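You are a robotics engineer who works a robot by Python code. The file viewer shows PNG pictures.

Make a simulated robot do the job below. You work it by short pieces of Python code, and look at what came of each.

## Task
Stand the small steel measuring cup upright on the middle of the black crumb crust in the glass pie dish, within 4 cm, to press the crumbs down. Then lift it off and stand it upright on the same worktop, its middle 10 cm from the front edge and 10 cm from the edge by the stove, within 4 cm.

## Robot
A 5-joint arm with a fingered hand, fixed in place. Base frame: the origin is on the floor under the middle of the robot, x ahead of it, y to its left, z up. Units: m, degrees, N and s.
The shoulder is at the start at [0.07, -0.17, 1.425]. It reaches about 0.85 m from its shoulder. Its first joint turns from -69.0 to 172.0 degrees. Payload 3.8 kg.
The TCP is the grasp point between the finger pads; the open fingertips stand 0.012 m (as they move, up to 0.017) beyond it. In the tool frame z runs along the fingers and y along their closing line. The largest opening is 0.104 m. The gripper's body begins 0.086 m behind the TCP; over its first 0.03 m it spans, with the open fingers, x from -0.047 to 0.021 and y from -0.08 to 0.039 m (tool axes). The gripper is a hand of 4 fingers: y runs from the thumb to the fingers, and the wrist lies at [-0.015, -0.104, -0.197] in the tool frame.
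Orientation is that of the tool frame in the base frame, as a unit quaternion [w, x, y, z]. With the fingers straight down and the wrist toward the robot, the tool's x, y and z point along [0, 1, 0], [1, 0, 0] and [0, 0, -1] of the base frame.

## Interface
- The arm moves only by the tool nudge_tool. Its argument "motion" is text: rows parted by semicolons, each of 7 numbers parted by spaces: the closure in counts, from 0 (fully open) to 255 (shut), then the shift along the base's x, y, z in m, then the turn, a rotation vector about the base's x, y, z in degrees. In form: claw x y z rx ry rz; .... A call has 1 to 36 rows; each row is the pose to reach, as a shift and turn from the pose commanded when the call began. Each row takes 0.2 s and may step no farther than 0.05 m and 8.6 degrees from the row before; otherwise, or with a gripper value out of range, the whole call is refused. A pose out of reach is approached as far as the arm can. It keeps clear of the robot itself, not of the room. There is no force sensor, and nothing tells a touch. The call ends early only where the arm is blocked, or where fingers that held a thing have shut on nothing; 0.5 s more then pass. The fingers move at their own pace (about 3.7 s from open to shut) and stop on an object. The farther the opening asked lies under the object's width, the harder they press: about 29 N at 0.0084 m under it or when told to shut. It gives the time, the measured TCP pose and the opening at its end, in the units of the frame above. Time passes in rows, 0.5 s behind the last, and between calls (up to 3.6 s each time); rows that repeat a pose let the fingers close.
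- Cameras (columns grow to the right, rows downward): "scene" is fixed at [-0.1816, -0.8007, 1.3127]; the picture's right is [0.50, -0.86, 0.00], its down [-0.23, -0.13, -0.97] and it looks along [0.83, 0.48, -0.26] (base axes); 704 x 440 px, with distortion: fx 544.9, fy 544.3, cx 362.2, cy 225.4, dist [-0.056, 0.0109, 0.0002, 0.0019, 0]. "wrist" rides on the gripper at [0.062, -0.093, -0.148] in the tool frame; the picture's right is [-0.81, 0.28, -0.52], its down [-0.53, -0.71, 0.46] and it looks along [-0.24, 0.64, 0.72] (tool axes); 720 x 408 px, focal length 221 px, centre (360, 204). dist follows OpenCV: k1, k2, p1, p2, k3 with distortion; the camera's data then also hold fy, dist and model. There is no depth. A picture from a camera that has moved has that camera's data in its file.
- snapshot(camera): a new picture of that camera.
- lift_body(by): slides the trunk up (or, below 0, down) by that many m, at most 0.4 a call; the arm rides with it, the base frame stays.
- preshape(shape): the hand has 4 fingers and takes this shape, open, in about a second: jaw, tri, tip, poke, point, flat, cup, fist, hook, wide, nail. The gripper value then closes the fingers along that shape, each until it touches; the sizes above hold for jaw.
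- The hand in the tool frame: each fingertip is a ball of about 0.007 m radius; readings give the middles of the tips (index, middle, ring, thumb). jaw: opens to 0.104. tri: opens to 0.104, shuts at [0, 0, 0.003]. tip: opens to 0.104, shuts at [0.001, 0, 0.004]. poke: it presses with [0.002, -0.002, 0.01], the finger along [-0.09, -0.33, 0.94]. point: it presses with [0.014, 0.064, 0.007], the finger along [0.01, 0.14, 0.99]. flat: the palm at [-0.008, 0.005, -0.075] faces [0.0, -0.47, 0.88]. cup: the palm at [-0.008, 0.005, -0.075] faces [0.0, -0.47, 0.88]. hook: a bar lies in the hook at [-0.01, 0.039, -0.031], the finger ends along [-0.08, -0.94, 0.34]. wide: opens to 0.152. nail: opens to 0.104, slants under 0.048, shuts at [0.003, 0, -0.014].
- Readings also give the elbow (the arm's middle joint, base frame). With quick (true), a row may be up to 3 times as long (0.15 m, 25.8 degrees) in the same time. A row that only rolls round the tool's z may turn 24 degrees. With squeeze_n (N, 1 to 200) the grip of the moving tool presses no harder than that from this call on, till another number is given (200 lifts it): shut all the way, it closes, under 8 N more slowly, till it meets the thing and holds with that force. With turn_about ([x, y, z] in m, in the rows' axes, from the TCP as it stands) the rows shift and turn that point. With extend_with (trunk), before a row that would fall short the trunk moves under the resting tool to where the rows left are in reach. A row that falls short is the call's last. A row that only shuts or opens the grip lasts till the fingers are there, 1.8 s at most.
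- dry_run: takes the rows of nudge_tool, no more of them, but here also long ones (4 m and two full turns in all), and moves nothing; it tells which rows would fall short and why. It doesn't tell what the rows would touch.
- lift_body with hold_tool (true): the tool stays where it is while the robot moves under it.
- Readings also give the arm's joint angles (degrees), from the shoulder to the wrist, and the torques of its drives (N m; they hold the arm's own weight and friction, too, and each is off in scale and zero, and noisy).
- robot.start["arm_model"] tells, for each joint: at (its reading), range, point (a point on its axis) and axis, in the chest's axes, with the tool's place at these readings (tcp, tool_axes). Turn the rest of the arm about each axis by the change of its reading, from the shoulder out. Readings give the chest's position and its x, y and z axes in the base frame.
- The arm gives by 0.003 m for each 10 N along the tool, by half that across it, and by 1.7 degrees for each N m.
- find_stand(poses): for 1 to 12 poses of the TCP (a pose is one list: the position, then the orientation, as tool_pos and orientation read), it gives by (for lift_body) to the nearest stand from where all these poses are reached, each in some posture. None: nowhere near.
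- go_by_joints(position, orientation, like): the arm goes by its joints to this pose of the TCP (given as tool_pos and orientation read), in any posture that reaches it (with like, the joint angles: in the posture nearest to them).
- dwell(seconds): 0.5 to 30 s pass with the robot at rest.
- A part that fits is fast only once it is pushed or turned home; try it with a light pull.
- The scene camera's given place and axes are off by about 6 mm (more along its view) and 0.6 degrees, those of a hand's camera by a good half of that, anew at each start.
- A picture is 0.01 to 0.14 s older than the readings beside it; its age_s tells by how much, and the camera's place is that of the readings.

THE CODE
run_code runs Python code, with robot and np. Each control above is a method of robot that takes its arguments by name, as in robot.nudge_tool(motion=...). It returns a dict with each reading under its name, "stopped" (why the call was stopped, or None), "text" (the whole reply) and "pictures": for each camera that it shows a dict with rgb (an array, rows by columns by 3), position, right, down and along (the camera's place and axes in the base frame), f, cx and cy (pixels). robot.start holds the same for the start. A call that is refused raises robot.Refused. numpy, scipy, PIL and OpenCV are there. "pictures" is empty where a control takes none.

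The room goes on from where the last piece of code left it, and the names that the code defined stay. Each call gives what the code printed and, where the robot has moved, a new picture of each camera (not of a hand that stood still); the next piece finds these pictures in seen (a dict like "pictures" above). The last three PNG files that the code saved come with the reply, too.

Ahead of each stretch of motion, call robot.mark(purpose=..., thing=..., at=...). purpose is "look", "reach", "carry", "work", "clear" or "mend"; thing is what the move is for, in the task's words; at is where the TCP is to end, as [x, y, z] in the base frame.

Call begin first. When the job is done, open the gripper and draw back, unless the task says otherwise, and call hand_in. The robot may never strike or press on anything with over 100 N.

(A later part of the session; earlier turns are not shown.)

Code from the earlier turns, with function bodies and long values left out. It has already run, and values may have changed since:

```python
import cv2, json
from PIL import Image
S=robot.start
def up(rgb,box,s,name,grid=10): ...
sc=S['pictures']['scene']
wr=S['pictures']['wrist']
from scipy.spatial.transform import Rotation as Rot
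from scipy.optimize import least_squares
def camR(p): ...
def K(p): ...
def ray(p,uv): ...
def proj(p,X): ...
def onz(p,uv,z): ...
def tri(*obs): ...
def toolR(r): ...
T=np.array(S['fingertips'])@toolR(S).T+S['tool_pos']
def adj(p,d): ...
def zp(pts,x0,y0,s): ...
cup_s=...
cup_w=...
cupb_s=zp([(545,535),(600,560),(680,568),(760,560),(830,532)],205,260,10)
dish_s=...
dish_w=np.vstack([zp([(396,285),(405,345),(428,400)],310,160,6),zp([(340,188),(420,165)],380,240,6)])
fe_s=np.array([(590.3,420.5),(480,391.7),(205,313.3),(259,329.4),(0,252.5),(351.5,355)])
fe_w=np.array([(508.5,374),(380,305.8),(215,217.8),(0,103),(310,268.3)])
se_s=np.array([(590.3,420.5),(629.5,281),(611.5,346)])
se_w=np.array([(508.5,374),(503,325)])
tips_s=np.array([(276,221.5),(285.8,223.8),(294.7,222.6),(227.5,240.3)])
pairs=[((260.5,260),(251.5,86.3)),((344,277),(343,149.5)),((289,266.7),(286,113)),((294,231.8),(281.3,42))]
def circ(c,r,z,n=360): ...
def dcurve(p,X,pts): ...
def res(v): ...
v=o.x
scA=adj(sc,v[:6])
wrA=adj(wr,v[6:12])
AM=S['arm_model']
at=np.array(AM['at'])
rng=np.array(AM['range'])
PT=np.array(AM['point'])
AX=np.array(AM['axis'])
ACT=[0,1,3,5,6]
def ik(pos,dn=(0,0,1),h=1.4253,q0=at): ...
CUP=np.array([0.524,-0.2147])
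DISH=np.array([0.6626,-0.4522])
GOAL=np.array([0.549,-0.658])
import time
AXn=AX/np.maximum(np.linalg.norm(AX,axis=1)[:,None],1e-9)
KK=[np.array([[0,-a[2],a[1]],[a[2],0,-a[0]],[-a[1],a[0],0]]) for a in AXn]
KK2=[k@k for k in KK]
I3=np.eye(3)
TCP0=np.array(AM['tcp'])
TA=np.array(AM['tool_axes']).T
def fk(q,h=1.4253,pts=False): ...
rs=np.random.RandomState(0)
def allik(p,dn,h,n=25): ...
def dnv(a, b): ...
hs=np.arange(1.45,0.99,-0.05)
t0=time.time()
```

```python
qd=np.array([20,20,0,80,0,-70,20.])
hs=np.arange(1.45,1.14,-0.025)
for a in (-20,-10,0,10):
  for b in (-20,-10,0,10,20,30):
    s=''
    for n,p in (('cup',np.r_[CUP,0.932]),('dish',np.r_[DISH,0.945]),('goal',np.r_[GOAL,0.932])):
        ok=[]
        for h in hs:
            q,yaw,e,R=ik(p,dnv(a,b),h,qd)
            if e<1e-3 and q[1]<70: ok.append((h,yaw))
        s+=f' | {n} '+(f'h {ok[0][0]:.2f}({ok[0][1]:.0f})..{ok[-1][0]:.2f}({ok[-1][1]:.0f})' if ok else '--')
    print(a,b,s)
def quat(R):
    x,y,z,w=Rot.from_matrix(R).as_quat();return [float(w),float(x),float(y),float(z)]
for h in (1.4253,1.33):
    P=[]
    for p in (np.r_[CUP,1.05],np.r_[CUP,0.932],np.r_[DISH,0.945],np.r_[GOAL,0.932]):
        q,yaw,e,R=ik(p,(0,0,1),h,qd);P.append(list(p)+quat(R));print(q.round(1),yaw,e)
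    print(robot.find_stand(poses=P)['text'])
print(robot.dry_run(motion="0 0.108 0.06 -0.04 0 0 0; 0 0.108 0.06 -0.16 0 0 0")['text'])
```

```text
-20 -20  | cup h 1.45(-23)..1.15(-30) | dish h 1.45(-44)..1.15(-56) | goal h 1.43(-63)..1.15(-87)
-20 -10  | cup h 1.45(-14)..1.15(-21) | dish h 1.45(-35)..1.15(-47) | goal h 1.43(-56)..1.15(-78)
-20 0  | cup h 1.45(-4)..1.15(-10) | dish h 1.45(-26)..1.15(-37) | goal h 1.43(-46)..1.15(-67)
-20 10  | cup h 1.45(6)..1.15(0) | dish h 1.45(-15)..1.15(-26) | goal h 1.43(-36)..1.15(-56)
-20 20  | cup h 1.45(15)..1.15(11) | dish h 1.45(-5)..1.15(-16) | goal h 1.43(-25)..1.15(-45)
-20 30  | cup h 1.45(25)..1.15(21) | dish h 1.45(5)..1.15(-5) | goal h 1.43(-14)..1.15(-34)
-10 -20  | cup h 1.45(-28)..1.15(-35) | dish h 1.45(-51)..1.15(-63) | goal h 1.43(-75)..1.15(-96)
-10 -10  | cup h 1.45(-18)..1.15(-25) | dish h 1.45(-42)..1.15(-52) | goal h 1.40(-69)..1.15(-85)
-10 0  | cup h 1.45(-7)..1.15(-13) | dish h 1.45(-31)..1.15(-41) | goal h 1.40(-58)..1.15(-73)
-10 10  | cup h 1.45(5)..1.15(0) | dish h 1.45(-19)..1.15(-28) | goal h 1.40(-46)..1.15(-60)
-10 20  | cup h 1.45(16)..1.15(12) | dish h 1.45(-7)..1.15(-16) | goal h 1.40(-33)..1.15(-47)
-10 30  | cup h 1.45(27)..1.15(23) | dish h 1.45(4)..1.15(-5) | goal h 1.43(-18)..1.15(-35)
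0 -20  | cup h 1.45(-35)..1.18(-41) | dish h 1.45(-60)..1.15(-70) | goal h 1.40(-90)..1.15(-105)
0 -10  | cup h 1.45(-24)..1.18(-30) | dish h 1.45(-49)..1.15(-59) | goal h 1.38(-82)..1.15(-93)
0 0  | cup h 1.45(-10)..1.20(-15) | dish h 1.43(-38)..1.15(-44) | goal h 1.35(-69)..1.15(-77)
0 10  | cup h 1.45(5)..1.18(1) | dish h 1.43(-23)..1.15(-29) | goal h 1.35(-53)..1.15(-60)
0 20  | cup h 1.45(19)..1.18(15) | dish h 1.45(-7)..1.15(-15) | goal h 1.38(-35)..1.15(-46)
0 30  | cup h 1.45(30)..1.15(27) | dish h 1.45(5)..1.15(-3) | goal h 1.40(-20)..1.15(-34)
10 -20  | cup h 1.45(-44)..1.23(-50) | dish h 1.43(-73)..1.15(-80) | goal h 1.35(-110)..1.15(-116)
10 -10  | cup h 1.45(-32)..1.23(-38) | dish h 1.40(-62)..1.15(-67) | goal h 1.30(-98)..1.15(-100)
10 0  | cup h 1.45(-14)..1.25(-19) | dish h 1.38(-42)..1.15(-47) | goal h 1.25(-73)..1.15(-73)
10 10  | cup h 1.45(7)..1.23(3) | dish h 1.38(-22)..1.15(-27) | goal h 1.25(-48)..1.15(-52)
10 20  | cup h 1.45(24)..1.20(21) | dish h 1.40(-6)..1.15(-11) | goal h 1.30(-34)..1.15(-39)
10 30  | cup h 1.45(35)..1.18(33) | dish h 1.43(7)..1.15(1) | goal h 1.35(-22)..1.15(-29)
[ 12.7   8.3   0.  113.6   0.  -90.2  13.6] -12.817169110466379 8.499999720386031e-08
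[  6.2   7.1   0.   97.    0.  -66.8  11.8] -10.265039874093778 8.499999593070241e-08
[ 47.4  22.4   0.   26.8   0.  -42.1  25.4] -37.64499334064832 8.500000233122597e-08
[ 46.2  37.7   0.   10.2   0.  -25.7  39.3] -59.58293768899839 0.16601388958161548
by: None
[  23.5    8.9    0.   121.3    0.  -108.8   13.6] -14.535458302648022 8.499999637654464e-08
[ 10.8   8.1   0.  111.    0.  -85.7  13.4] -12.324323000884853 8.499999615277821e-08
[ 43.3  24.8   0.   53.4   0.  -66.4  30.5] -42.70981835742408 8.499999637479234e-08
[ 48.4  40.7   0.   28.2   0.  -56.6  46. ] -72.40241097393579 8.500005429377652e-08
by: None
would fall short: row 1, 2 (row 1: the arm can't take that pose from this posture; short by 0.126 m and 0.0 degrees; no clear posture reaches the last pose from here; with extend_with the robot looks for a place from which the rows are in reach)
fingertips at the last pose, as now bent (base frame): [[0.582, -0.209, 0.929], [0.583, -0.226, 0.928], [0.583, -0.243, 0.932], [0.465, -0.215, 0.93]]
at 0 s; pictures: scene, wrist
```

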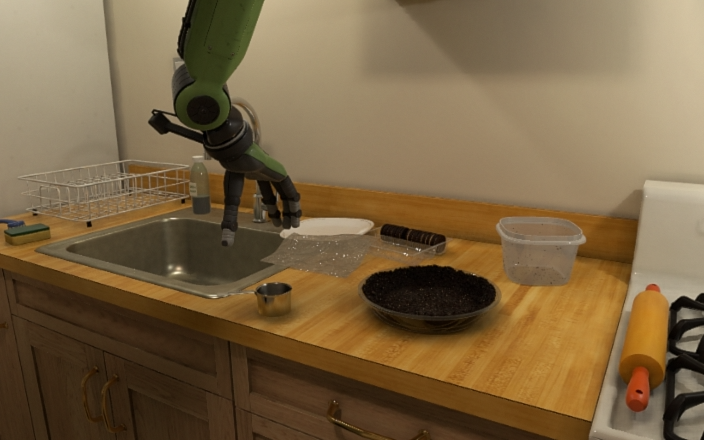

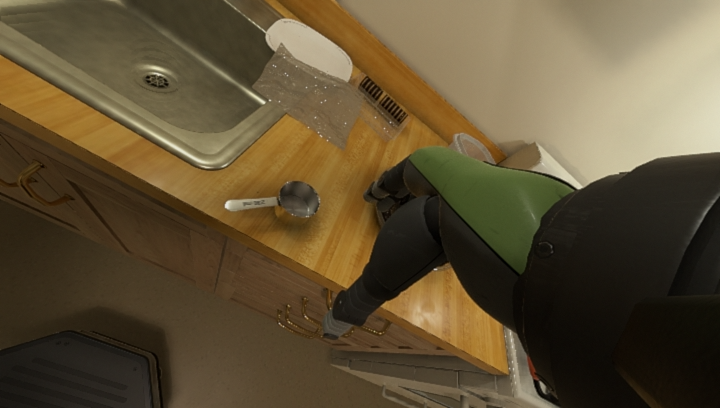

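```python
t0=time.time()
for a,b in ((0,0),(0,10),(0,20),(-10,20),(-10,10)):
  for h in (1.4253,1.35):
    s=''
    for p in (np.r_[CUP,1.03],np.r_[CUP,0.932],np.r_[DISH,0.945],np.r_[GOAL,0.932]):
        q,yaw,e,R=ik(p,dnv(a,b),h,qd);r=robot.find_stand(poses=[[float(x) for x in p]+quat(R)]); s+=f" | {q[ACT].round(0)} {yaw:.0f} e{e:.2f} {r['text']}"
    print(a,b,h,s)
print(time.time()-t0)
```

```text
0 0 1.4253  | [ 11.   8. 111. -86.  13.] -12 e0.00 by: 0.0 | [  6.   7.  97. -67.  12.] -10 e0.00 by: 0.0 | [ 47.  22.  27. -42.  25.] -38 e0.00 by: -0.4 | [ 46.  38.  10. -26.  39.] -60 e0.17 by: None
0 0 1.35  | [  18.    9.  119. -101.   14.] -14 e0.00 by: -0.1 | [  9.   8. 109. -82.  13.] -12 e0.00 by: -0.1 | [ 43.  24.  50. -62.  30.] -42 e0.00 by: -0.1 | [ 51.  40.  20. -49.  43.] -69 e0.00 by: None
0 10 1.4253  | [ 11.   7. 111. -85.  -5.] 3 e0.00 by: 0.0 | [  6.   6.  97. -66.  -7.] 5 e0.00 by: 0.0 | [ 48.  22.  26. -41.   7.] -23 e0.00 by: -0.4 | [ 47.  37.  10. -24.  20.] -43 e0.17 by: None
0 10 1.35  | [  18.    7.  119. -100.   -5.] 2 e0.00 by: -0.1 | [  9.   7. 109. -80.  -6.] 3 e0.00 by: -0.1 | [ 43.  24.  50. -61.  12.] -27 e0.00 by: -0.1 | [ 52.  40.  18. -46.  23.] -53 e0.00 by: None
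0 20 1.4253  | [  9.   6. 113. -81. -23.] 17 e0.00 by: 0.0 | [  4.   5.  98. -61. -24.] 19 e0.00 by: 0.0 | [ 44.  21.  33. -40.  -8.] -9 e0.00 by: None | [ 46.  37.  10. -21.   3.] -29 e0.14 by: None
0 20 1.35  | [ 16.   6. 121. -96. -22.] 16 e0.00 by: -0.1 | [  7.   5. 110. -76. -23.] 17 e0.00 by: 0.0 | [ 41.  23.  53. -58.  -4.] -12 e0.00 by: -0.1 | [ 46.  39.  27. -47.  10.] -39 e0.00 by: None
-10 20 1.4253  | [  3.   7. 116. -69. -17.] 15 e0.00 by: 0.0 | [ -1.   6. 100. -49. -19.] 16 e0.00 by: 0.0 | [ 35.  22.  45. -34.  -2.] -8 e0.00 by: None | [ 44.  37.  11. -15.   8.] -29 e0.03 by: None
-10 20 1.35  | [ 10.   7. 125. -85. -17.] 14 e0.00 by: -0.1 | [  2.   6. 113. -65. -18.] 15 e0.00 by: 0.0 | [ 33.  24.  62. -51.   1.] -11 e0.00 by: -0.1 | [ 32.  41.  45. -45.  20.] -37 e0.00 by: None
-10 10 1.4253  | [  4.   8. 115. -72.  -3.] 3 e0.00 by: 0.0 | [  0.   7. 100. -53.  -4.] 5 e0.00 by: 0.0 | [ 36.  23.  43. -36.  11.] -20 e0.00 by: -0.5 | [ 44.  37.  11. -17.  22.] -41 e0.05 by: None
-10 10 1.35  | [ 12.   8. 124. -88.  -2.] 2 e0.00 by: -0.1 | [  3.   8. 112. -68.  -3.] 3 e0.00 by: -0.1 | [ 34.  25.  61. -54.  14.] -23 e0.00 by: -0.1 | [ 34.  41.  43. -48.  34.] -51 e0.00 by: None
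5.439531087875366
at 0 s; pictures: scene, wrist
```

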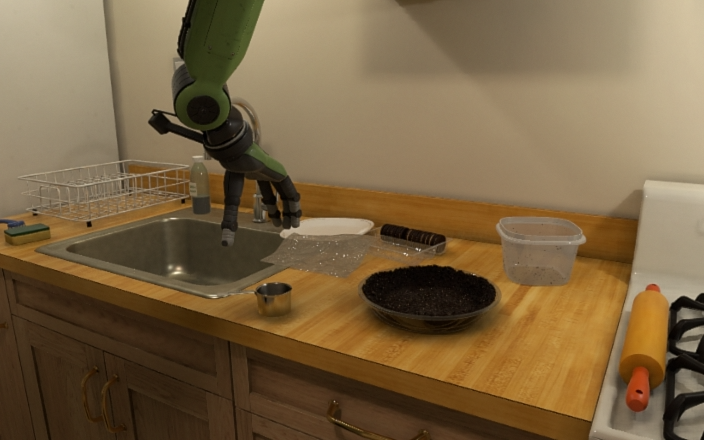

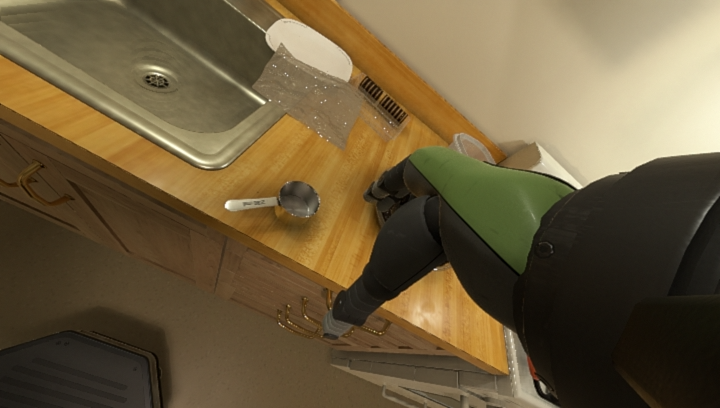

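```python
for a,b in ((0,0),(0,10),(0,15),(0,20),(-5,15)):
  for h in (1.3253,1.2253):
    s='';P=[]
    for p in (np.r_[CUP,1.03],np.r_[CUP,0.932],np.r_[DISH,0.945],np.r_[GOAL,0.932]):
        q,yaw,e,R=ik(p,dnv(a,b),h,qd);P.append([float(x) for x in p]+quat(R));r=robot.find_stand(poses=P[-1:]); s+=f" | {q[ACT].round(0)} {yaw:.0f} e{e:.2f} {r['text']}"
    print(a,b,h,s,'ALL',robot.find_stand(poses=P)['text'])
def rows_to(r0,poses,claw):
    p0=np.array(r0[0]);R0=r0[1];out=[]
    for i,(p,R) in enumerate(poses):
        c=claw[i] if hasattr(claw,'__len__') else claw
        d=np.array(p)-p0; w=np.degrees(Rot.from_matrix(R@R0.T).as_rotvec())
        out.append(f"{int(round(c))} {d[0]:.4f} {d[1]:.4f} {d[2]:.4f} {w[0]:.2f} {w[1]:.2f} {w[2]:.2f}")
    return '; '.join(out)
for p in (np.array([0.5,-0.22,1.12]),np.r_[CUP,1.06]):
    q1,yaw,e,R=ik(p,dnv(0,15),1.4253,qd);print(q1,yaw,e)
    for s in np.linspace(0,1,11):
        pp,RR,PP=fk(at+(q1-at)*s,1.4253,True);print(round(s,1),pp,'z',RR[:,2].round(2),'elbow',PP[2].round(2),'cam',(pp+RR@[0.062,-0.093,-0.148]).round(2))
    print(robot.dry_run(motion=rows_to((S['tool_pos'],toolR(S)),[(p,R)],0))['text'])
```

```text
0 0 1.3253  | [  21.    9.  120. -106.   14.] -14 e0.00 by: -0.1 | [ 11.   8. 112. -87.  13.] -12 e0.00 by: -0.1 | [ 43.  25.  54. -67.  31.] -43 e0.00 by: -0.3 | [ 48.  41.  30. -58.  47.] -73 e0.00 by: None ALL by: None
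0 0 1.2253  | [  31.    9.  129. -115.   11.] -13 e0.15 by: None | [  22.    9.  121. -106.   14.] -14 e0.00 by: -0.2 | [ 49.  27.  64. -83.  29.] -45 e0.00 by: -0.2 | [ 50.  44.  46. -78.  48.] -78 e0.00 by: None ALL by: None
0 10 1.3253  | [  21.    7.  120. -104.   -5.] 1 e0.00 by: -0.1 | [ 11.   7. 112. -85.  -5.] 3 e0.00 by: -0.1 | [ 44.  24.  54. -66.  12.] -27 e0.00 by: -0.3 | [ 49.  40.  28. -55.  27.] -56 e0.00 by: None ALL by: None
0 10 1.2253  | [  32.    8.  128. -115.   -7.] 3 e0.13 by: None | [  22.    7.  121. -105.   -5.] 1 e0.00 by: -0.2 | [ 49.  26.  64. -81.  11.] -30 e0.00 by: -0.2 | [ 51.  44.  45. -75.  29.] -62 e0.00 by: None ALL by: None
0 15 1.3253  | [  21.    7.  121. -103.  -14.] 9 e0.00 by: -0.1 | [ 10.   6. 112. -84. -14.] 10 e0.00 by: -0.1 | [ 43.  24.  55. -64.   4.] -20 e0.00 by: -0.3 | [ 48.  40.  31. -55.  19.] -49 e0.00 by: None ALL by: None
0 15 1.2253  | [  32.    7.  128. -115.  -16.] 10 e0.11 by: None | [  21.    7.  121. -103.  -14.] 9 e0.00 by: -0.2 | [ 48.  26.  65. -80.   3.] -22 e0.00 by: -0.3 | [ 50.  43.  46. -74.  20.] -54 e0.00 by: None ALL by: None
0 20 1.3253  | [  19.    6.  122. -101.  -22.] 16 e0.00 by: -0.1 | [  9.   6. 113. -81. -23.] 17 e0.00 by: -0.1 | [ 41.  24.  57. -63.  -4.] -13 e0.00 by: -0.1 | [ 45.  40.  34. -54.  12.] -42 e0.00 by: None ALL by: None
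0 20 1.2253  | [  32.    6.  128. -115.  -24.] 16 e0.08 by: -0.1 | [  20.    6.  123. -101.  -22.] 16 e0.00 by: -0.2 | [ 47.  25.  67. -79.  -5.] -15 e0.00 by: -0.3 | [ 48.  43.  49. -73.  13.] -47 e0.00 by: -0.2 ALL by: -0.2
-5 15 1.3253  | [ 17.   7. 124. -98. -12.] 8 e0.00 by: -0.1 | [  7.   7. 114. -78. -12.] 10 e0.00 by: -0.1 | [ 38.  24.  61. -61.   6.] -19 e0.00 by: -0.4 | [ 40.  41.  41. -55.  24.] -48 e0.00 by: None ALL by: None
-5 15 1.2253  | [  31.    7.  129. -115.  -13.] 7 e0.03 by: -0.2 | [ 18.   7. 124. -98. -12.] 8 e0.00 by: -0.2 | [ 44.  26.  71. -77.   5.] -22 e0.00 by: -0.3 | [ 44.  44.  54. -73.  25.] -54 e0.00 by: -0.3 ALL by: -0.2
[  16.329     7.9748    0.      125.5182    0.     -103.1241  -11.9027] 7.30010619241256 5.2678065932548965e-08
0.0 [ 0.4157 -0.2747  1.0922] z [ 0. -0. -1.] elbow [ 0.27 -0.42  1.54] cam [ 0.32 -0.21  1.24]
0.1 [ 0.4463 -0.3225  1.1232] z [ 0.18 -0.1  -0.98] elbow [ 0.21 -0.46  1.52] cam [ 0.33 -0.24  1.25]
0.2 [ 0.4611 -0.3688  1.1478] z [ 0.29 -0.22 -0.93] elbow [ 0.16 -0.49  1.49] cam [ 0.34 -0.27  1.25]
0.3 [ 0.4632 -0.4081  1.1617] z [ 0.33 -0.34 -0.88] elbow [ 0.11 -0.51  1.44] cam [ 0.34 -0.29  1.24]
0.4 [ 0.4577 -0.4352  1.1629] z [ 0.31 -0.43 -0.85] elbow [ 0.08 -0.51  1.37] cam [ 0.35 -0.3   1.23]
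0.5 [ 0.4506 -0.4456  1.1526] z [ 0.24 -0.47 -0.85] elbow [ 0.06 -0.49  1.31] cam [ 0.36 -0.3   1.22]
0.6 [ 0.4473 -0.4365  1.1349] z [ 0.17 -0.48 -0.86] elbow [ 0.06 -0.46  1.24] cam [ 0.36 -0.29  1.21]
0.7 [ 0.4512 -0.4073  1.1162] z [ 0.1  -0.45 -0.89] elbow [ 0.08 -0.41  1.19] cam [ 0.37 -0.26  1.2 ]
0.8 [ 0.463  -0.3591  1.1036] z [ 0.04 -0.39 -0.92] elbow [ 0.11 -0.35  1.14] cam [ 0.38 -0.23  1.2 ]
0.9 [ 0.4808 -0.2952  1.1034] z [ 0.02 -0.32 -0.95] elbow [ 0.15 -0.29  1.12] cam [ 0.39 -0.18  1.22]
1.0 [ 0.5  -0.22  1.12] z [ 0.03 -0.26 -0.97] elbow [ 0.19 -0.22  1.11] cam [ 0.4  -0.13  1.25]
would fall short: row 1 (row 1: joint 2 at its end (1 is at the shoulder); short by 0.071 m and 12.0 degrees; another posture of the arm reaches the last pose; with extend_with the robot looks for a place from which the rows are in reach)
fingertips at the last pose, as now bent (base frame): [[0.556, -0.207, 1.115], [0.559, -0.224, 1.118], [0.561, -0.239, 1.127], [0.441, -0.228, 1.118]]
[ 12.7912   6.389    0.     115.4062   0.     -89.1863 -14.1608] 9.904255667363191 5.265544606450186e-08
0.0 [ 0.4157 -0.2747  1.0922] z [ 0. -0. -1.] elbow [ 0.27 -0.42  1.54] cam [ 0.32 -0.21  1.24]
0.1 [ 0.4471 -0.325   1.1192] z [ 0.17 -0.1  -0.98] elbow [ 0.21 -0.46  1.52] cam [ 0.33 -0.25  1.24]
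0.2 [ 0.4626 -0.3743  1.1393] z [ 0.27 -0.21 -0.94] elbow [ 0.16 -0.49  1.48] cam [ 0.34 -0.28  1.24]
0.3 [ 0.4654 -0.4166  1.148 ] z [ 0.31 -0.32 -0.89] elbow [ 0.11 -0.51  1.43] cam [ 0.35 -0.3   1.23]
0.4 [ 0.4607 -0.4464  1.1434] z [ 0.29 -0.41 -0.86] elbow [ 0.08 -0.51  1.37] cam [ 0.35 -0.31  1.22]
0.5 [ 0.4545 -0.4587  1.1265] z [ 0.24 -0.46 -0.86] elbow [ 0.06 -0.49  1.3 ] cam [ 0.36 -0.32  1.2 ]
0.6 [ 0.4527 -0.4502  1.1016] z [ 0.16 -0.47 -0.87] elbow [ 0.06 -0.45  1.24] cam [ 0.36 -0.31  1.18]
0.7 [ 0.459  -0.4198  1.0752] z [ 0.09 -0.44 -0.89] elbow [ 0.07 -0.41  1.18] cam [ 0.38 -0.28  1.16]
0.8 [ 0.4746 -0.3683  1.0549] z [ 0.05 -0.38 -0.92] elbow [ 0.1  -0.35  1.14] cam [ 0.39 -0.24  1.16]
0.9 [ 0.4977 -0.2985  1.0481] z [ 0.03 -0.32 -0.95] elbow [ 0.13 -0.28  1.11] cam [ 0.4  -0.19  1.16]
1.0 [ 0.524  -0.2147  1.06  ] z [ 0.04 -0.25 -0.97] elbow [ 0.17 -0.21  1.1 ] cam [ 0.42 -0.13  1.19]
would fall short: row 1 (row 1: the arm can't take that pose from this posture; short by 0.118 m and 16.0 degrees; another posture of the arm reaches the last pose; with extend_with the robot looks for a place from which the rows are in reach)
fingertips at the last pose, as now bent (base frame): [[0.58, -0.199, 1.055], [0.584, -0.216, 1.058], [0.586, -0.231, 1.067], [0.465, -0.225, 1.058]]
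at 0 s; pictures: scene, wrist
```

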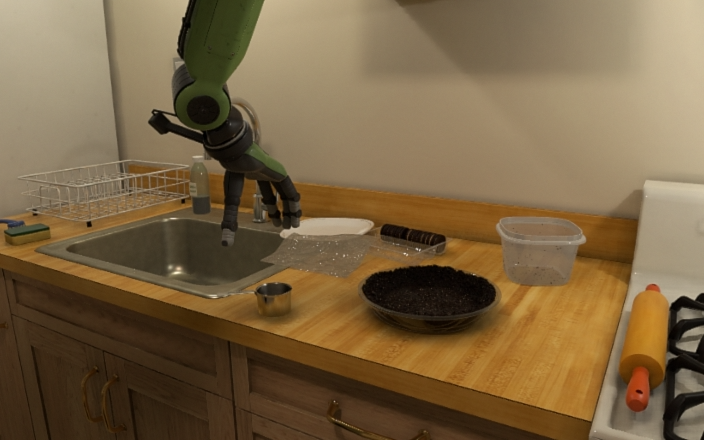

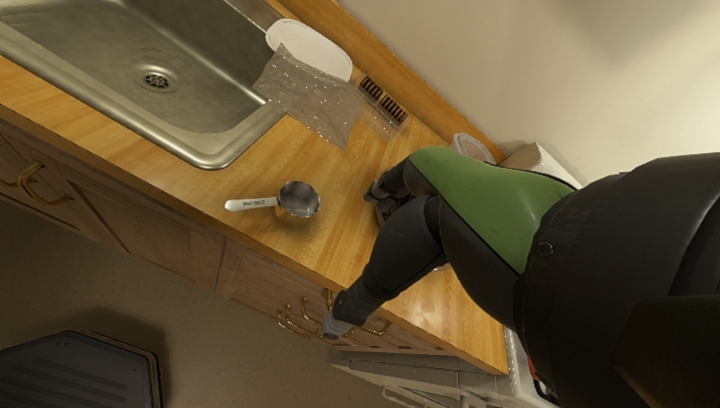

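```python
DN=dnv(0,15); OFF=np.array([-0.005,0,0.0])   # cup axis point in tool frame
def pose_for(c,h,q0=qd,dn=None,off=None):
    dn=DN if dn is None else dn; off=OFF if off is None else off
    p=np.array(c,float)
    for k in range(3):
        q,yaw,e,R=ik(p,dn,h,q0); p=np.array(c)-R@off; q0=q
    return p,R,q,yaw,e
p,R,q,yaw,e=pose_for(np.r_[CUP,1.10],1.4253);print(p,q,yaw,e)
robot.mark(purpose="reach",thing="small steel measuring cup",at=[float(p[0]),float(p[1]),0.932])
r=robot.go_by_joints(position=[float(x) for x in p],orientation=quat(R),like=[float(x) for x in q])
print(r['text'])
print(fk(r['joint angles'],r['chest position'][2])[0])
```

```text
[ 0.5231 -0.2099  1.0987] [ 16.6851   5.9022   0.     119.2886   0.     -96.8952 -15.0754] 10.337129428899424 5.2655443355383436e-08
t: 5.4
tool_pos: [0.5217, -0.2104, 1.0975]
orientation: [0.101, 0.635, 0.761, -0.083]
finger_gap: 0.1038
shape: jaw
fingertips: [[0.0062, 0.0574, 0.0032], [-0.0113, 0.0592, 0.0039], [-0.0283, 0.059, 0.0001], [0.0002, -0.0585, 0.0021]]
joint angles: [16.6, 5.9, 0.0, 119.4, 0.0, -96.8, -15.0]
joint torques: [10.05, 0.72, -0.08, 5.16, 0.04, 0.69, 0.06]
elbow: [0.1951, -0.206, 1.1111]
trunk travel left (down, up): [-0.878, 0.062]
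chest position: [-0.0001, 0.0001, 1.4253]
chest axes: [[1.0, 0.0, 0.0], [0.0, 1.0, 0.0002], [0.0, -0.0002, 1.0]]
[ 0.523  -0.2098  1.0988]
at 5 s; pictures: scene, wrist
```

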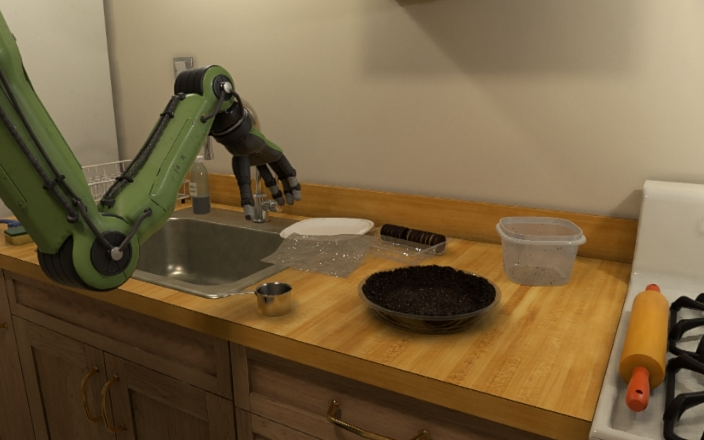

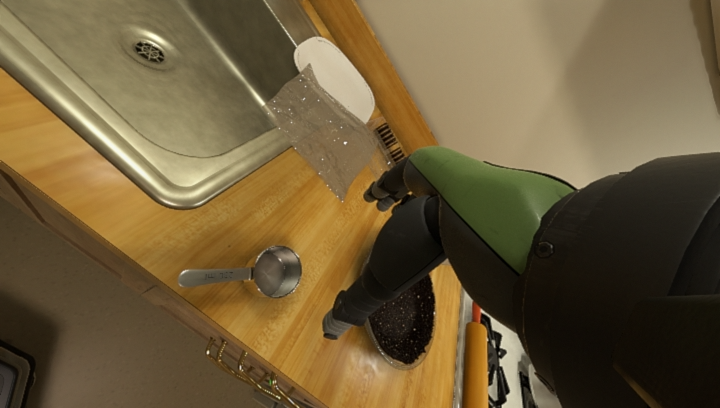

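```python
r1=r; w1=seen['wrist']; s1=seen['scene']
def adjc(p,d):  # correction in the camera's own frame
    q=dict(p);R0=camR(p);R=Rot.from_rotvec(d[3:6]).as_matrix().T@R0
    q['right'],q['down'],q['along']=R;q['position']=p['position']+R0.T@d[:3];return q
dW=np.r_[camR(wr)@v[6:9],camR(wr)@v[9:12]]
def over(p,curves,box,s,name,gamma=1.0):
    x0,y0,x1,y1=box
    rgb=(255*(p['rgb']/255.)**gamma).astype(np.uint8)
    up(rgb,box,s,name);a=np.array(Image.open(name))
    for X in curves:
        for u in proj(p,X):
            if np.all(np.abs(u)<5000): cv2.circle(a,(int((u[0]-x0+.5)*s),int((u[1]-y0+.5)*s)),1,(0,255,0),-1)
    Image.fromarray(a).save(name)
w1A=adjc(w1,dW)
over(w1A,[circ(CUP,0.0324,0.9478,40),circ(CUP,0.0296,0.908,20)],(170,230,320,315),8,'a.png')
over(w1A,[circ(DISH,0.1265,0.9445,60),np.c_[np.linspace(.45,1,30),np.full(30,-.758),np.full(30,.908)]],(345,235,475,408),6,'b.png',0.55)
over(scA,[circ(DISH,0.085,0.92,40)],(340,245,520,350),6,'c.png',0.45)
```

```text
at 5 s; pictures: a.png, b.png, c.png
```

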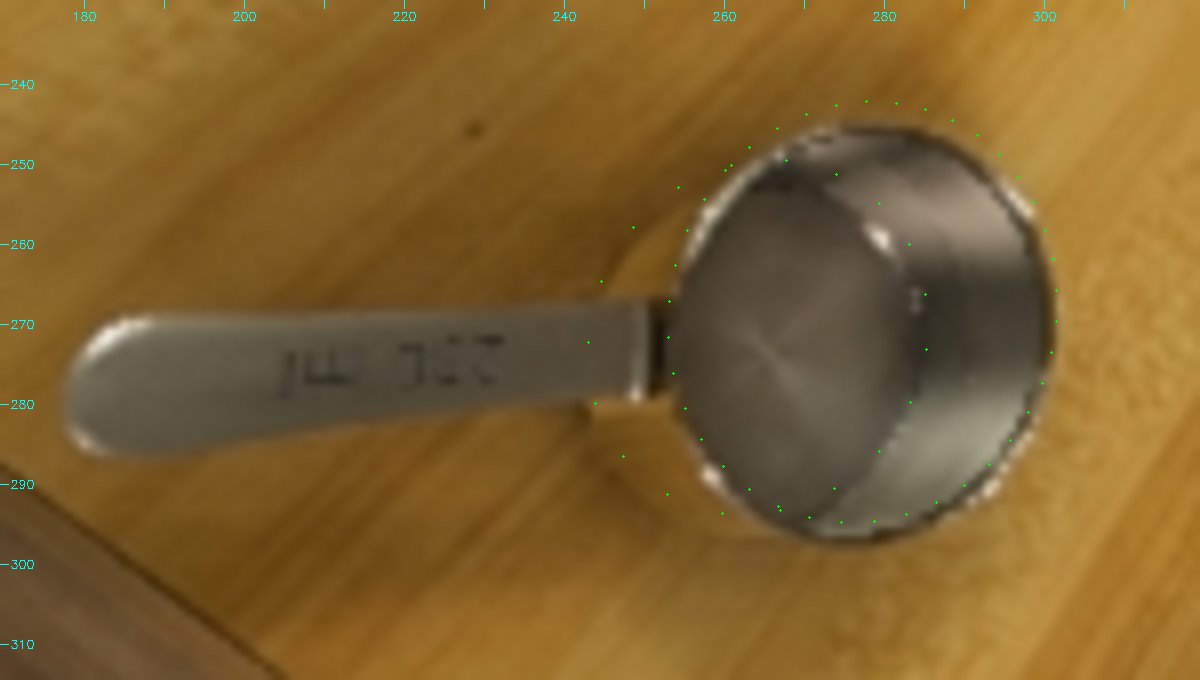

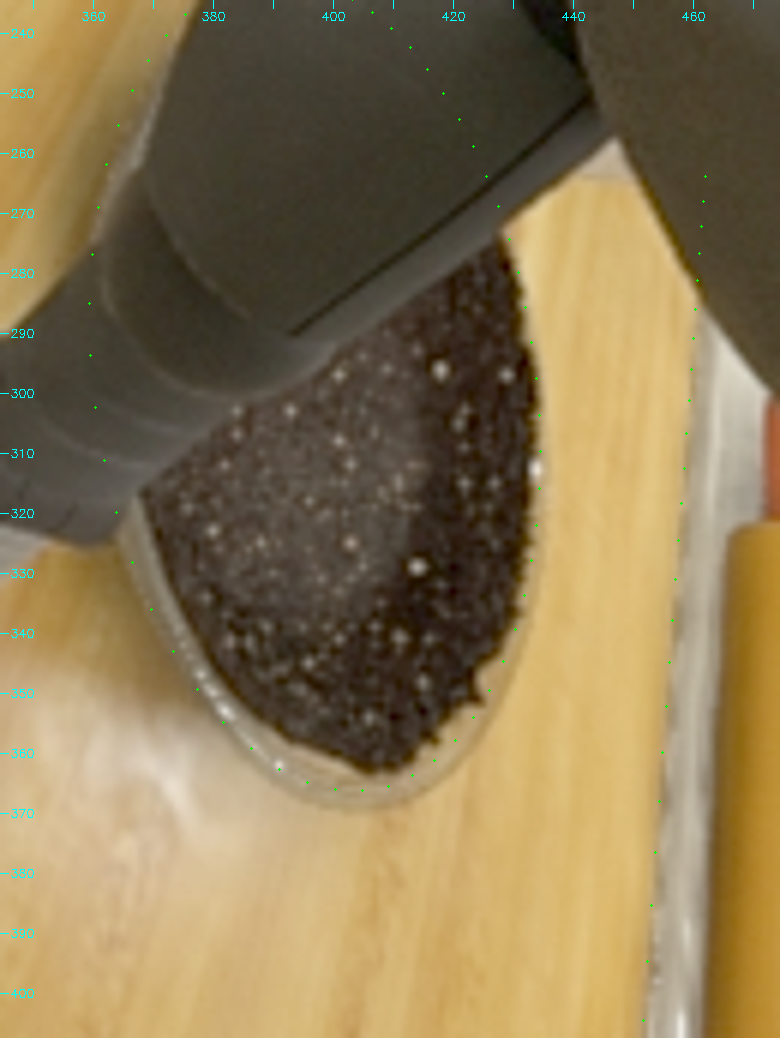

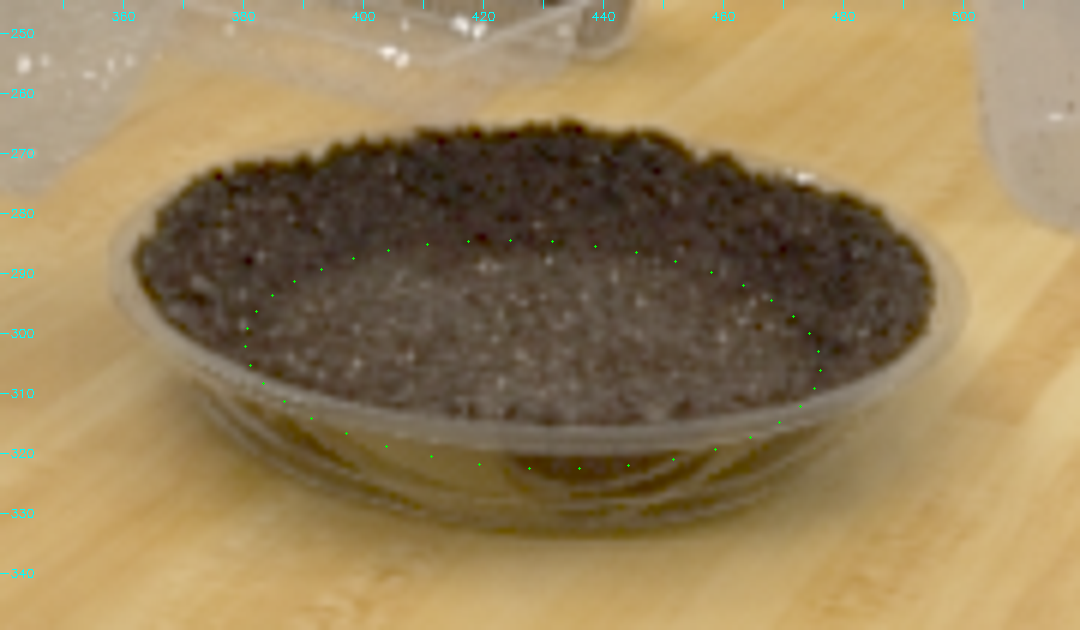

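```python
robot.mark(purpose="reach",thing="small steel measuring cup",at=[0.521,-0.212,0.932])
r2=robot.lift_body(by=-0.10);print(r2['text'])
w2=robot.snapshot(camera='wrist')['pictures']['wrist'];s2=robot.snapshot(camera='scene')['pictures']['scene']
w2A=adjc(w2,dW)
u=proj(w2A,[np.r_[CUP,0.94]])[0].astype(int);print(u)
over(w2A,[circ(CUP,0.0324,0.9478,40),circ(CUP,0.0296,0.908,20)],(160,200,360,330),6,'a.png')
over(w2A,[circ(DISH,0.1265,0.9445,60),circ(DISH,0.08,0.92,40),np.c_[np.linspace(.45,1,30),np.full(30,-.758),np.full(30,.908)]],(370,235,520,408),6,'b.png',0.55)
```

```text
t: 7.1
tool_pos: [0.5233, -0.2101, 0.9994]
orientation: [0.101, 0.635, 0.761, -0.082]
finger_gap: 0.1038
shape: jaw
fingertips: [[0.0062, 0.0574, 0.0032], [-0.0113, 0.0592, 0.0039], [-0.0283, 0.059, 0.0001], [0.0002, -0.0585, 0.0021]]
joint angles: [16.7, 6.0, 0.0, 119.4, 0.0, -96.9, -15.0]
joint torques: [9.29, 1.27, -0.07, 4.74, 0.04, 0.86, 0.1]
elbow: [0.1952, -0.2064, 1.0114]
trunk travel left (down, up): [-0.778, 0.162]
chest position: [-0.0004, 0.0011, 1.326]
chest axes: [[1.0, 0.0, 0.0002], [0.0, 1.0, 0.0], [-0.0002, 0.0, 1.0]]
[321 258]
at 7 s; pictures: scene, wrist, a.png, b.png
```

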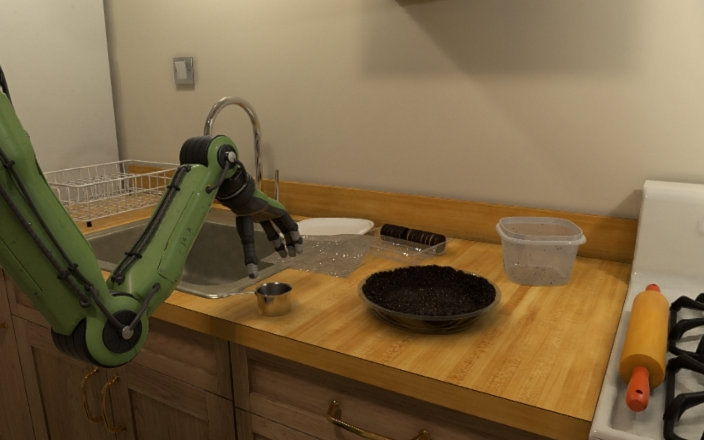

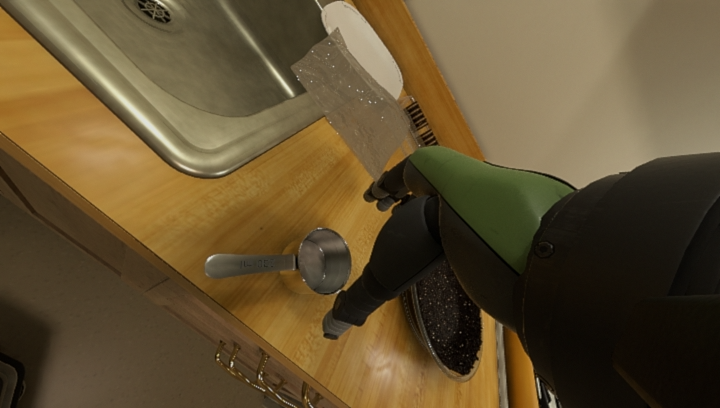

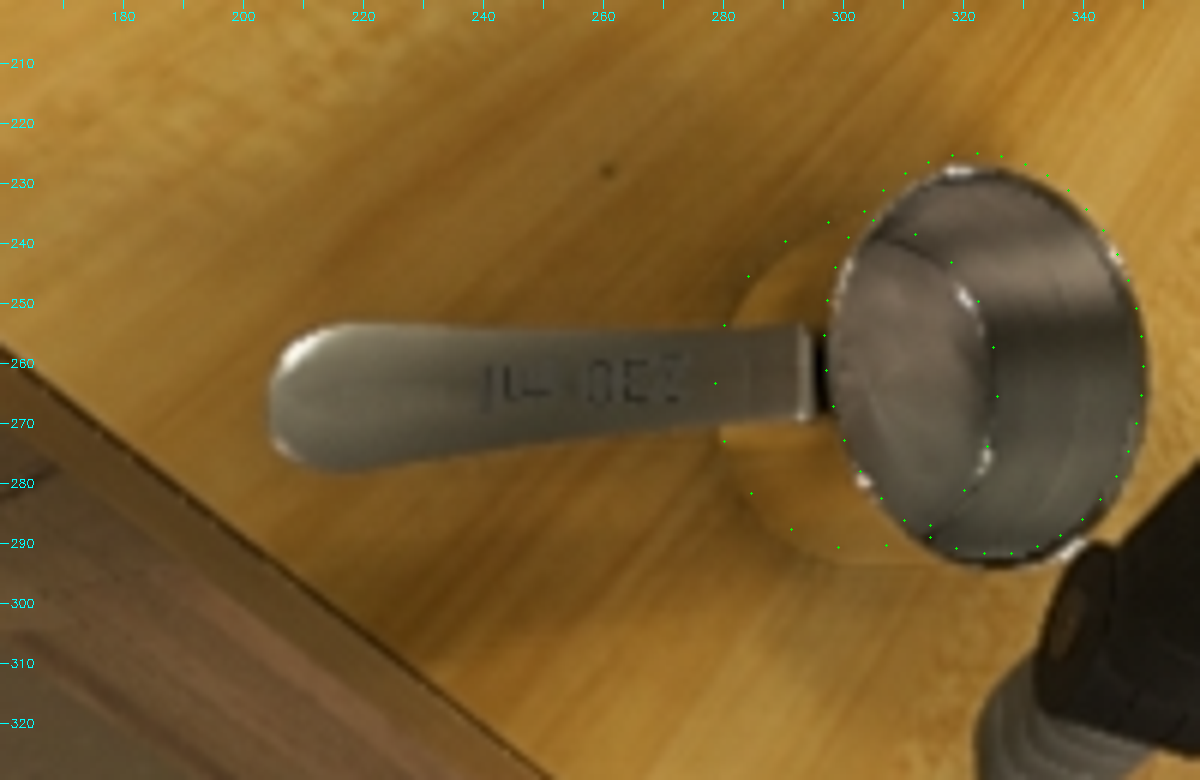

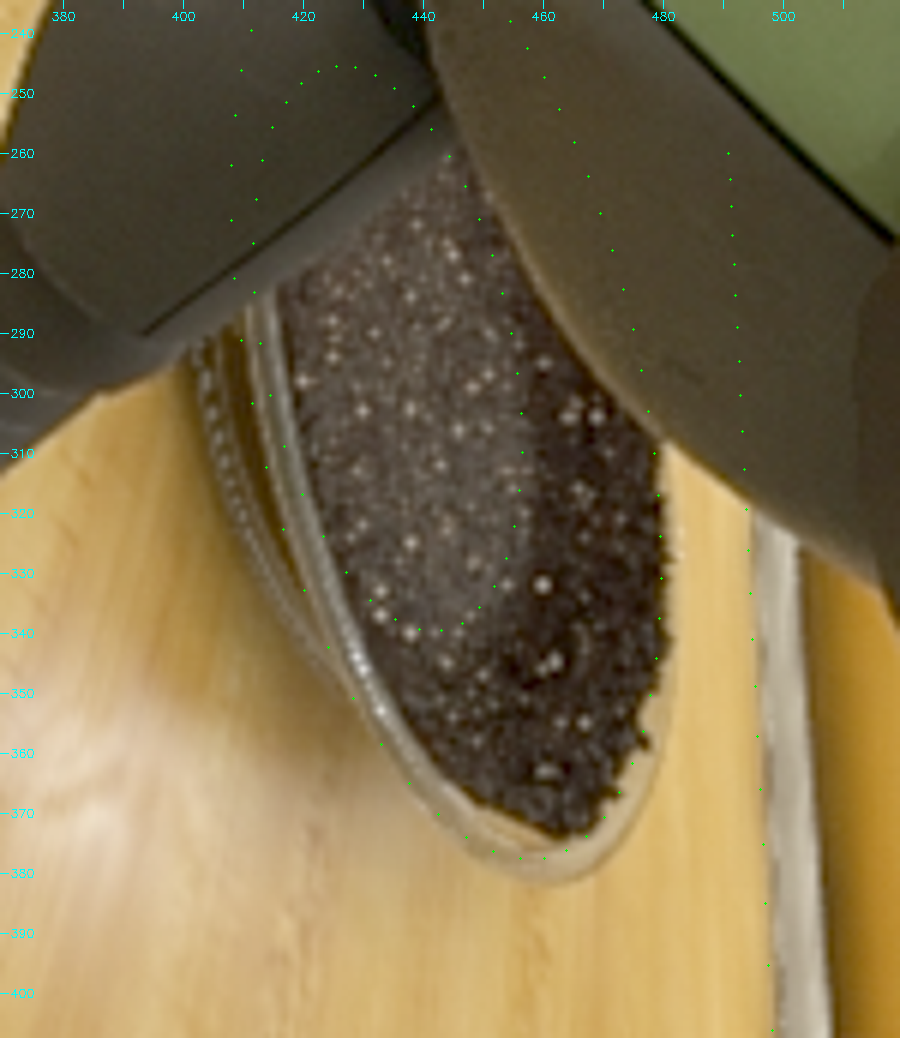

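```python
cup_w1=zp([(672,320),(690,235),(735,175),(800,135),(870,122),(950,140),(1025,200),(1056,320),(1035,425),(990,497),(930,530),(850,548),(770,530),(705,480)],170,230,8)
cup_w2=zp([(827,340),(843,265),(890,197),(960,165),(1050,183),(1120,250),(1149,370),(1130,470),(1075,555),(1000,570),(925,548),(860,483)],160,200,6)
cupb_w2=zp([(735,305),(770,265),(725,450),(760,520),(810,555)],160,200,6)
dish_w1=zp([(120,530),(170,660),(250,775),(350,810),(450,770),(515,670),(545,520),(543,400)],345,235,6)
dish_w2=zp([(245,320),(290,540),(390,745),(470,850),(550,883),(625,845),(670,730),(680,600)],370,235,6)
fe_w1=zp([(0,465),(285,678)],170,230,8); fe_w2=zp([(0,345),(550,778)],160,200,6)
se_w1=zp([(697,300),(645,1030)],345,235,6); se_w2=zp([(752,510),(777,1035)],370,235,6)
speck=[zp([(384,244)],215,165,9)[0],zp([(474,130)],170,230,8)[0],zp([(608,171)],160,200,6)[0]]
def res2(v):
    s=adj(sc,v[:6]);W=[adjc(adj(w,v[25+6*i:31+6*i]),v[6:12]) for i,w in enumerate((wr,w1,w2))]
    zt,xf,ys,yaw=v[12:16];cx,cy,cz,cr,cb=v[16:21];dx,dy,dz,dr=v[21:25]
    l=np.linspace(-0.02,1.4,300); FE=np.c_[xf-yaw*l,ys+l,zt+0*l]
    l=np.linspace(-0.02,0.6,100); SE=np.c_[xf+l,ys+yaw*l,zt+0*l]
    r=[v[:3]/0.005,v[3:6]/0.007,v[6:9]/0.0025,v[9:12]/0.004,[yaw/0.02],[(cr-cb-0.002)/0.002],v[25:43]/np.tile([.0005]*3+[.0015]*3,3)]
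    sg=0.5;C=circ((cx,cy),cr,cz);B=circ((cx,cy),cb,zt);D=circ((dx,dy),dr,dz)
    r+=[dcurve(s,FE,fe_s)/sg,dcurve(s,SE,se_s)/sg,dcurve(s,C,cup_s)/sg,dcurve(s,B,cupb_s)/sg,dcurve(s,D,dish_s)/.7,dcurve(W[2],B,cupb_w2)/1]
    for w,f_,s_,c_,d_,k,n in zip(W,(fe_w,fe_w1,fe_w2),(se_w,se_w1,se_w2),(cup_w,cup_w1,cup_w2),(dish_w,dish_w1,dish_w2),speck,(250,170,170)):
        r+=[dcurve(w,FE[:n],f_)/sg,dcurve(w,SE,s_)/sg,dcurve(w,C,c_)/sg,dcurve(w,D,d_)/.7,(proj(w,[v[43],v[44],zt])[0]-k)/0.3]
    r+=[((proj(s,T)-tips_s)/1.5).ravel()]
    for a,b in pairs: r+=[np.ravel(tri((s,a),(W[0],b))[1])/1.0]
    return np.concatenate(r)
o=least_squares(res2,np.r_[v[:6],dW,v[12:25],np.zeros(18),onz(wrA,speck[0],0.908)[0,:2]],x_scale=0.01);v2=o.x
sd=np.sqrt(np.diag(np.linalg.inv(o.jac.T@o.jac)))
print(o.cost,len(o.fun)); print(v2[:12]); print('top',v2[12:16],sd[12:16]);print('cup',v2[16:21],sd[16:21]);print('dish',v2[21:25],sd[21:25]);print(v2[25:43])
```

```text
38.97563257006955 183
[ 0.0071  0.0027 -0.0063  0.0035  0.0008 -0.0043 -0.      0.0018 -0.0009
  0.0015 -0.0019  0.004 ]
top [ 0.911   0.4468 -0.7546 -0.0019] [0.0016 0.0026 0.0025 0.003 ]
cup [ 0.5212 -0.2175  0.9512  0.0322  0.0291] [0.002  0.0016 0.0014 0.0002 0.0005]
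dish [ 0.6573 -0.4525  0.9491  0.1255] [0.0026 0.0018 0.0015 0.0008]
[-0.0003 -0.0002  0.0002 -0.0006  0.0004 -0.0009  0.0001  0.0005  0.0001
  0.0004 -0.0004  0.0007  0.0001 -0.0004 -0.0003  0.0008  0.0003  0.0001]
at 7 s; pictures: none, as the robot has not moved
```

```python
CUP=np.array([0.5215,-0.217]);DISH=np.array([0.658,-0.4525]);GOAL=np.array([0.547,-0.655]);ZT=0.911
dW=v2[6:12];scA=adj(sc,v2[:6]);w1A=adjc(w1,dW);w2A=adjc(w2,dW)
fl_s=zp([(265,335),(310,288),(400,258),(510,247),(620,255),(720,285),(790,335)],340,245,6)
fl_1=zp([(420,370),(427,450),(415,530),(375,590),(310,615),(250,600)],345,235,6)
fl_2=zp([(505,290),(530,400),(535,480),(520,560),(480,620),(430,640)],370,235,6)
def rf(x):
    C=circ(v2[21:23],x[0],x[1]);return np.r_[dcurve(scA,C,fl_s),dcurve(w1A,C,fl_1),dcurve(w2A,C,fl_2)]
of=least_squares(rf,[0.082,0.922],x_scale=0.01);print(of.x,of.fun.round(1))
print('handle',tri((adjc(wr,dW),(224,205.5)),(w1A,(177.5,279)),(w2A,(204,266.5))))
H=1.326
cur=(np.array(r2['tool_pos']),toolR(r2))
way=[np.r_[CUP,0.934],np.r_[CUP,1.0],np.r_[(CUP+DISH)/2,1.01],np.r_[DISH,1.0],np.r_[DISH,0.944],np.r_[DISH,1.0],np.r_[(GOAL+DISH)/2,1.01],np.r_[GOAL,1.0],np.r_[GOAL,0.932]]
PS=[pose_for(c,H) for c in way]
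for x in PS:print(x[0],x[2][ACT].round(1),round(x[3],1),round(x[4],4))
print(robot.dry_run(motion=rows_to(cur,[x[:2] for x in PS],0))['text'])
```

```text
[0.0784 0.9252] [-0.2 -0.7 -0.6 -0.2  0.1 -0.2 -0.2 -0.4  1.   2.   1.4  0.1  0.6 -0.5
  0.1  0.5 -0.1 -1.5 -0.5]
handle (array([ 0.451 , -0.1454,  0.9538]), [array([ 0.5954, -0.1131]), array([-0.9272, -0.3407]), array([0.0489, 0.6491])])
[ 0.5206 -0.2123  0.9327] [  9.8   5.9 113.  -83.8 -14.8] 10.8 0.0
[ 0.5207 -0.2122  0.9987] [ 16.3   6.3 119.7 -97.  -14.5] 9.8 0.0
[ 0.5907 -0.33    1.0087] [ 28.6  18.6  98.2 -91.5   2.1] -10.9 0.0
[ 0.6598 -0.448   0.9987] [ 44.2  24.7  63.3 -74.2   4.1] -21.3 0.0
[ 0.6596 -0.448   0.9427] [ 41.7  23.7  56.6 -64.9   4.1] -19.7 0.0
[ 0.6598 -0.448   0.9987] [ 44.2  24.7  63.3 -74.2   4.1] -21.3 0.0
[ 0.6055 -0.55    1.0087] [ 43.8  34.3  59.8 -76.7  15.8] -39.1 0.0
[ 0.5508 -0.6521  0.9987] [ 47.2  42.   44.2 -69.7  21.6] -52.8 0.0
[ 0.5506 -0.6518  0.9307] [ 46.3  39.8  32.8 -55.8  20. ] -48.8 0.0
every row is in reach
fingertips at the last pose, as now bent (base frame): [[0.592, -0.692, 0.925], [0.581, -0.704, 0.929], [0.569, -0.714, 0.937], [0.511, -0.608, 0.928]]
at 7 s; pictures: scene, wrist
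```

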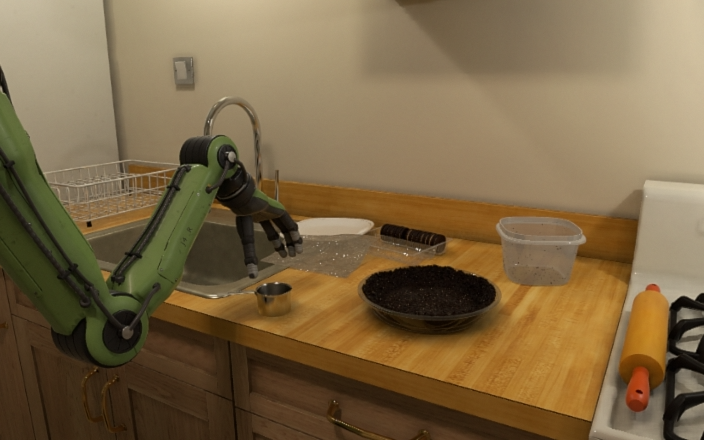

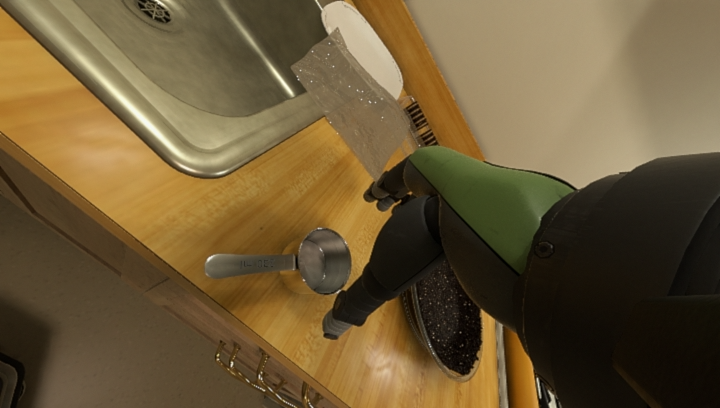

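```python
def ease(n): 
    s=np.arange(1,n+1)/n; return 0.5*s+0.5*(3*s**2-2*s**3)
def go(r0,cs,claw,**kw):
    h=r0['chest position'][2];P=[pose_for(c,h) for c in cs]
    assert max(x[4] for x in P)<1e-3
    m=rows_to((r0['tool_pos'],toolR(r0)),[x[:2] for x in P],claw)
    r=robot.nudge_tool(motion=m,**kw);print(r['text'],'\nstopped',r['stopped'])
    print('err',np.array(r['tool_pos'])-P[-1][0],np.degrees(Rot.from_matrix(toolR(r)@P[-1][1].T).as_rotvec()))
    return r
def cpt(r): return np.array(r['tool_pos'])+toolR(r)@OFF
c0=cpt(r2);c1=np.r_[CUP,0.937]
cs=[np.r_[c0[:2]+(c1[:2]-c0[:2])*min(1,2*s),c0[2]+(c1[2]-c0[2])*s] for s in ease(6)]
robot.mark(purpose="reach",thing="small steel measuring cup",at=[0.5206,-0.2123,0.936])
r3=go(r2,cs,np.linspace(10,48,6),squeeze_n=12)
w3=r3['pictures']['wrist'];s3=r3['pictures']['scene']
over(adjc(w3,dW),[circ(CUP,0.0322,0.9512,40)],(230,160,450,340),5,'a.png',0.7)
over(s3,[],(205,230,335,330),8,'b.png',0.7)
```

```text
t: 8.8
tool_pos: [0.5193, -0.2119, 0.9357]
orientation: [0.099, 0.631, 0.764, -0.086]
finger_gap: 0.0867
shape: jaw
fingertips: [[0.0053, 0.0481, 0.0035], [-0.0104, 0.0506, 0.0043], [-0.0271, 0.0498, -0.0003], [-0.0002, -0.0477, 0.0046]]
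joint angles: [10.3, 6.0, 0.0, 113.3, 0.0, -84.9, -14.9]
joint torques: [8.88, 0.8, -0.01, 5.76, 0.04, 0.75, 0.06]
elbow: [0.1596, -0.2065, 0.9989]
joints allow a turn about the tool's z of: [0.0, 0.0]
trunk travel left (down, up): [-0.778, 0.162]
chest position: [-0.0002, 0.0009, 1.3259]
chest axes: [[1.0, 0.0, 0.0], [0.0, 1.0, 0.0002], [0.0, -0.0002, 1.0]] 
stopped None
err [-0.0013  0.0004 -0.    ] [-0.1415  0.3508  0.1091]
Traceback (most recent call last):
  File "code16", line 16, in <module>
    w3=r3['pictures']['wrist'];s3=r3['pictures']['scene']
       ~~~~~~~~~~~~~~^^^^^^^^^
KeyError: 'wrist'
at 9 s; pictures: scene, wrist
```

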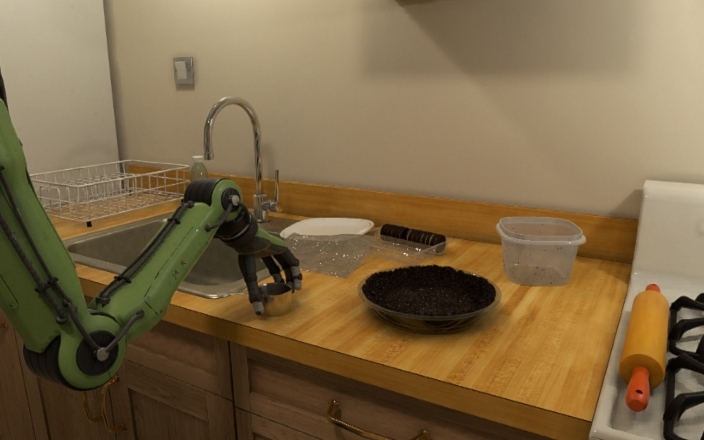

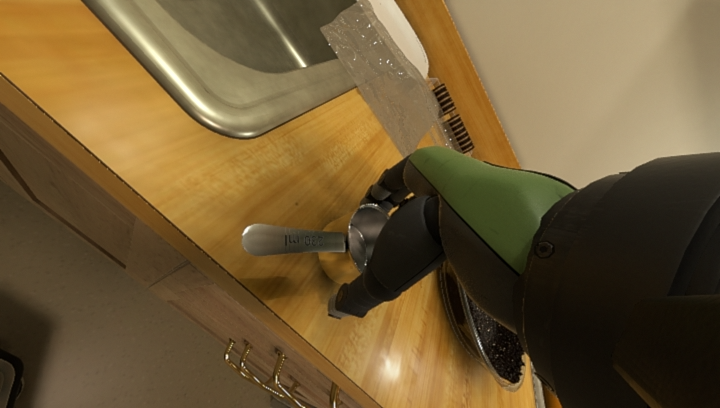

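```python
w3=seen['wrist'];s3=seen['scene']
over(adjc(w3,dW),[circ(CUP,0.0322,0.9512,40),circ(CUP,0.029,ZT,30),np.array([[0.451,-0.1454,0.9538]])],(230,160,450,340),5,'a.png',0.7)
over(s3,[],(205,230,335,330),8,'b.png',0.7)
print(np.array(r3['fingertips'])@toolR(r3).T+r3['tool_pos']-np.r_[CUP,ZT])
```

```text
[[ 0.0442  0.0183  0.0196]
 [ 0.0496  0.0037  0.0229]
 [ 0.0517 -0.0111  0.0317]
 [-0.0488 -0.0052  0.0206]]
at 9 s; pictures: a.png, b.png
```

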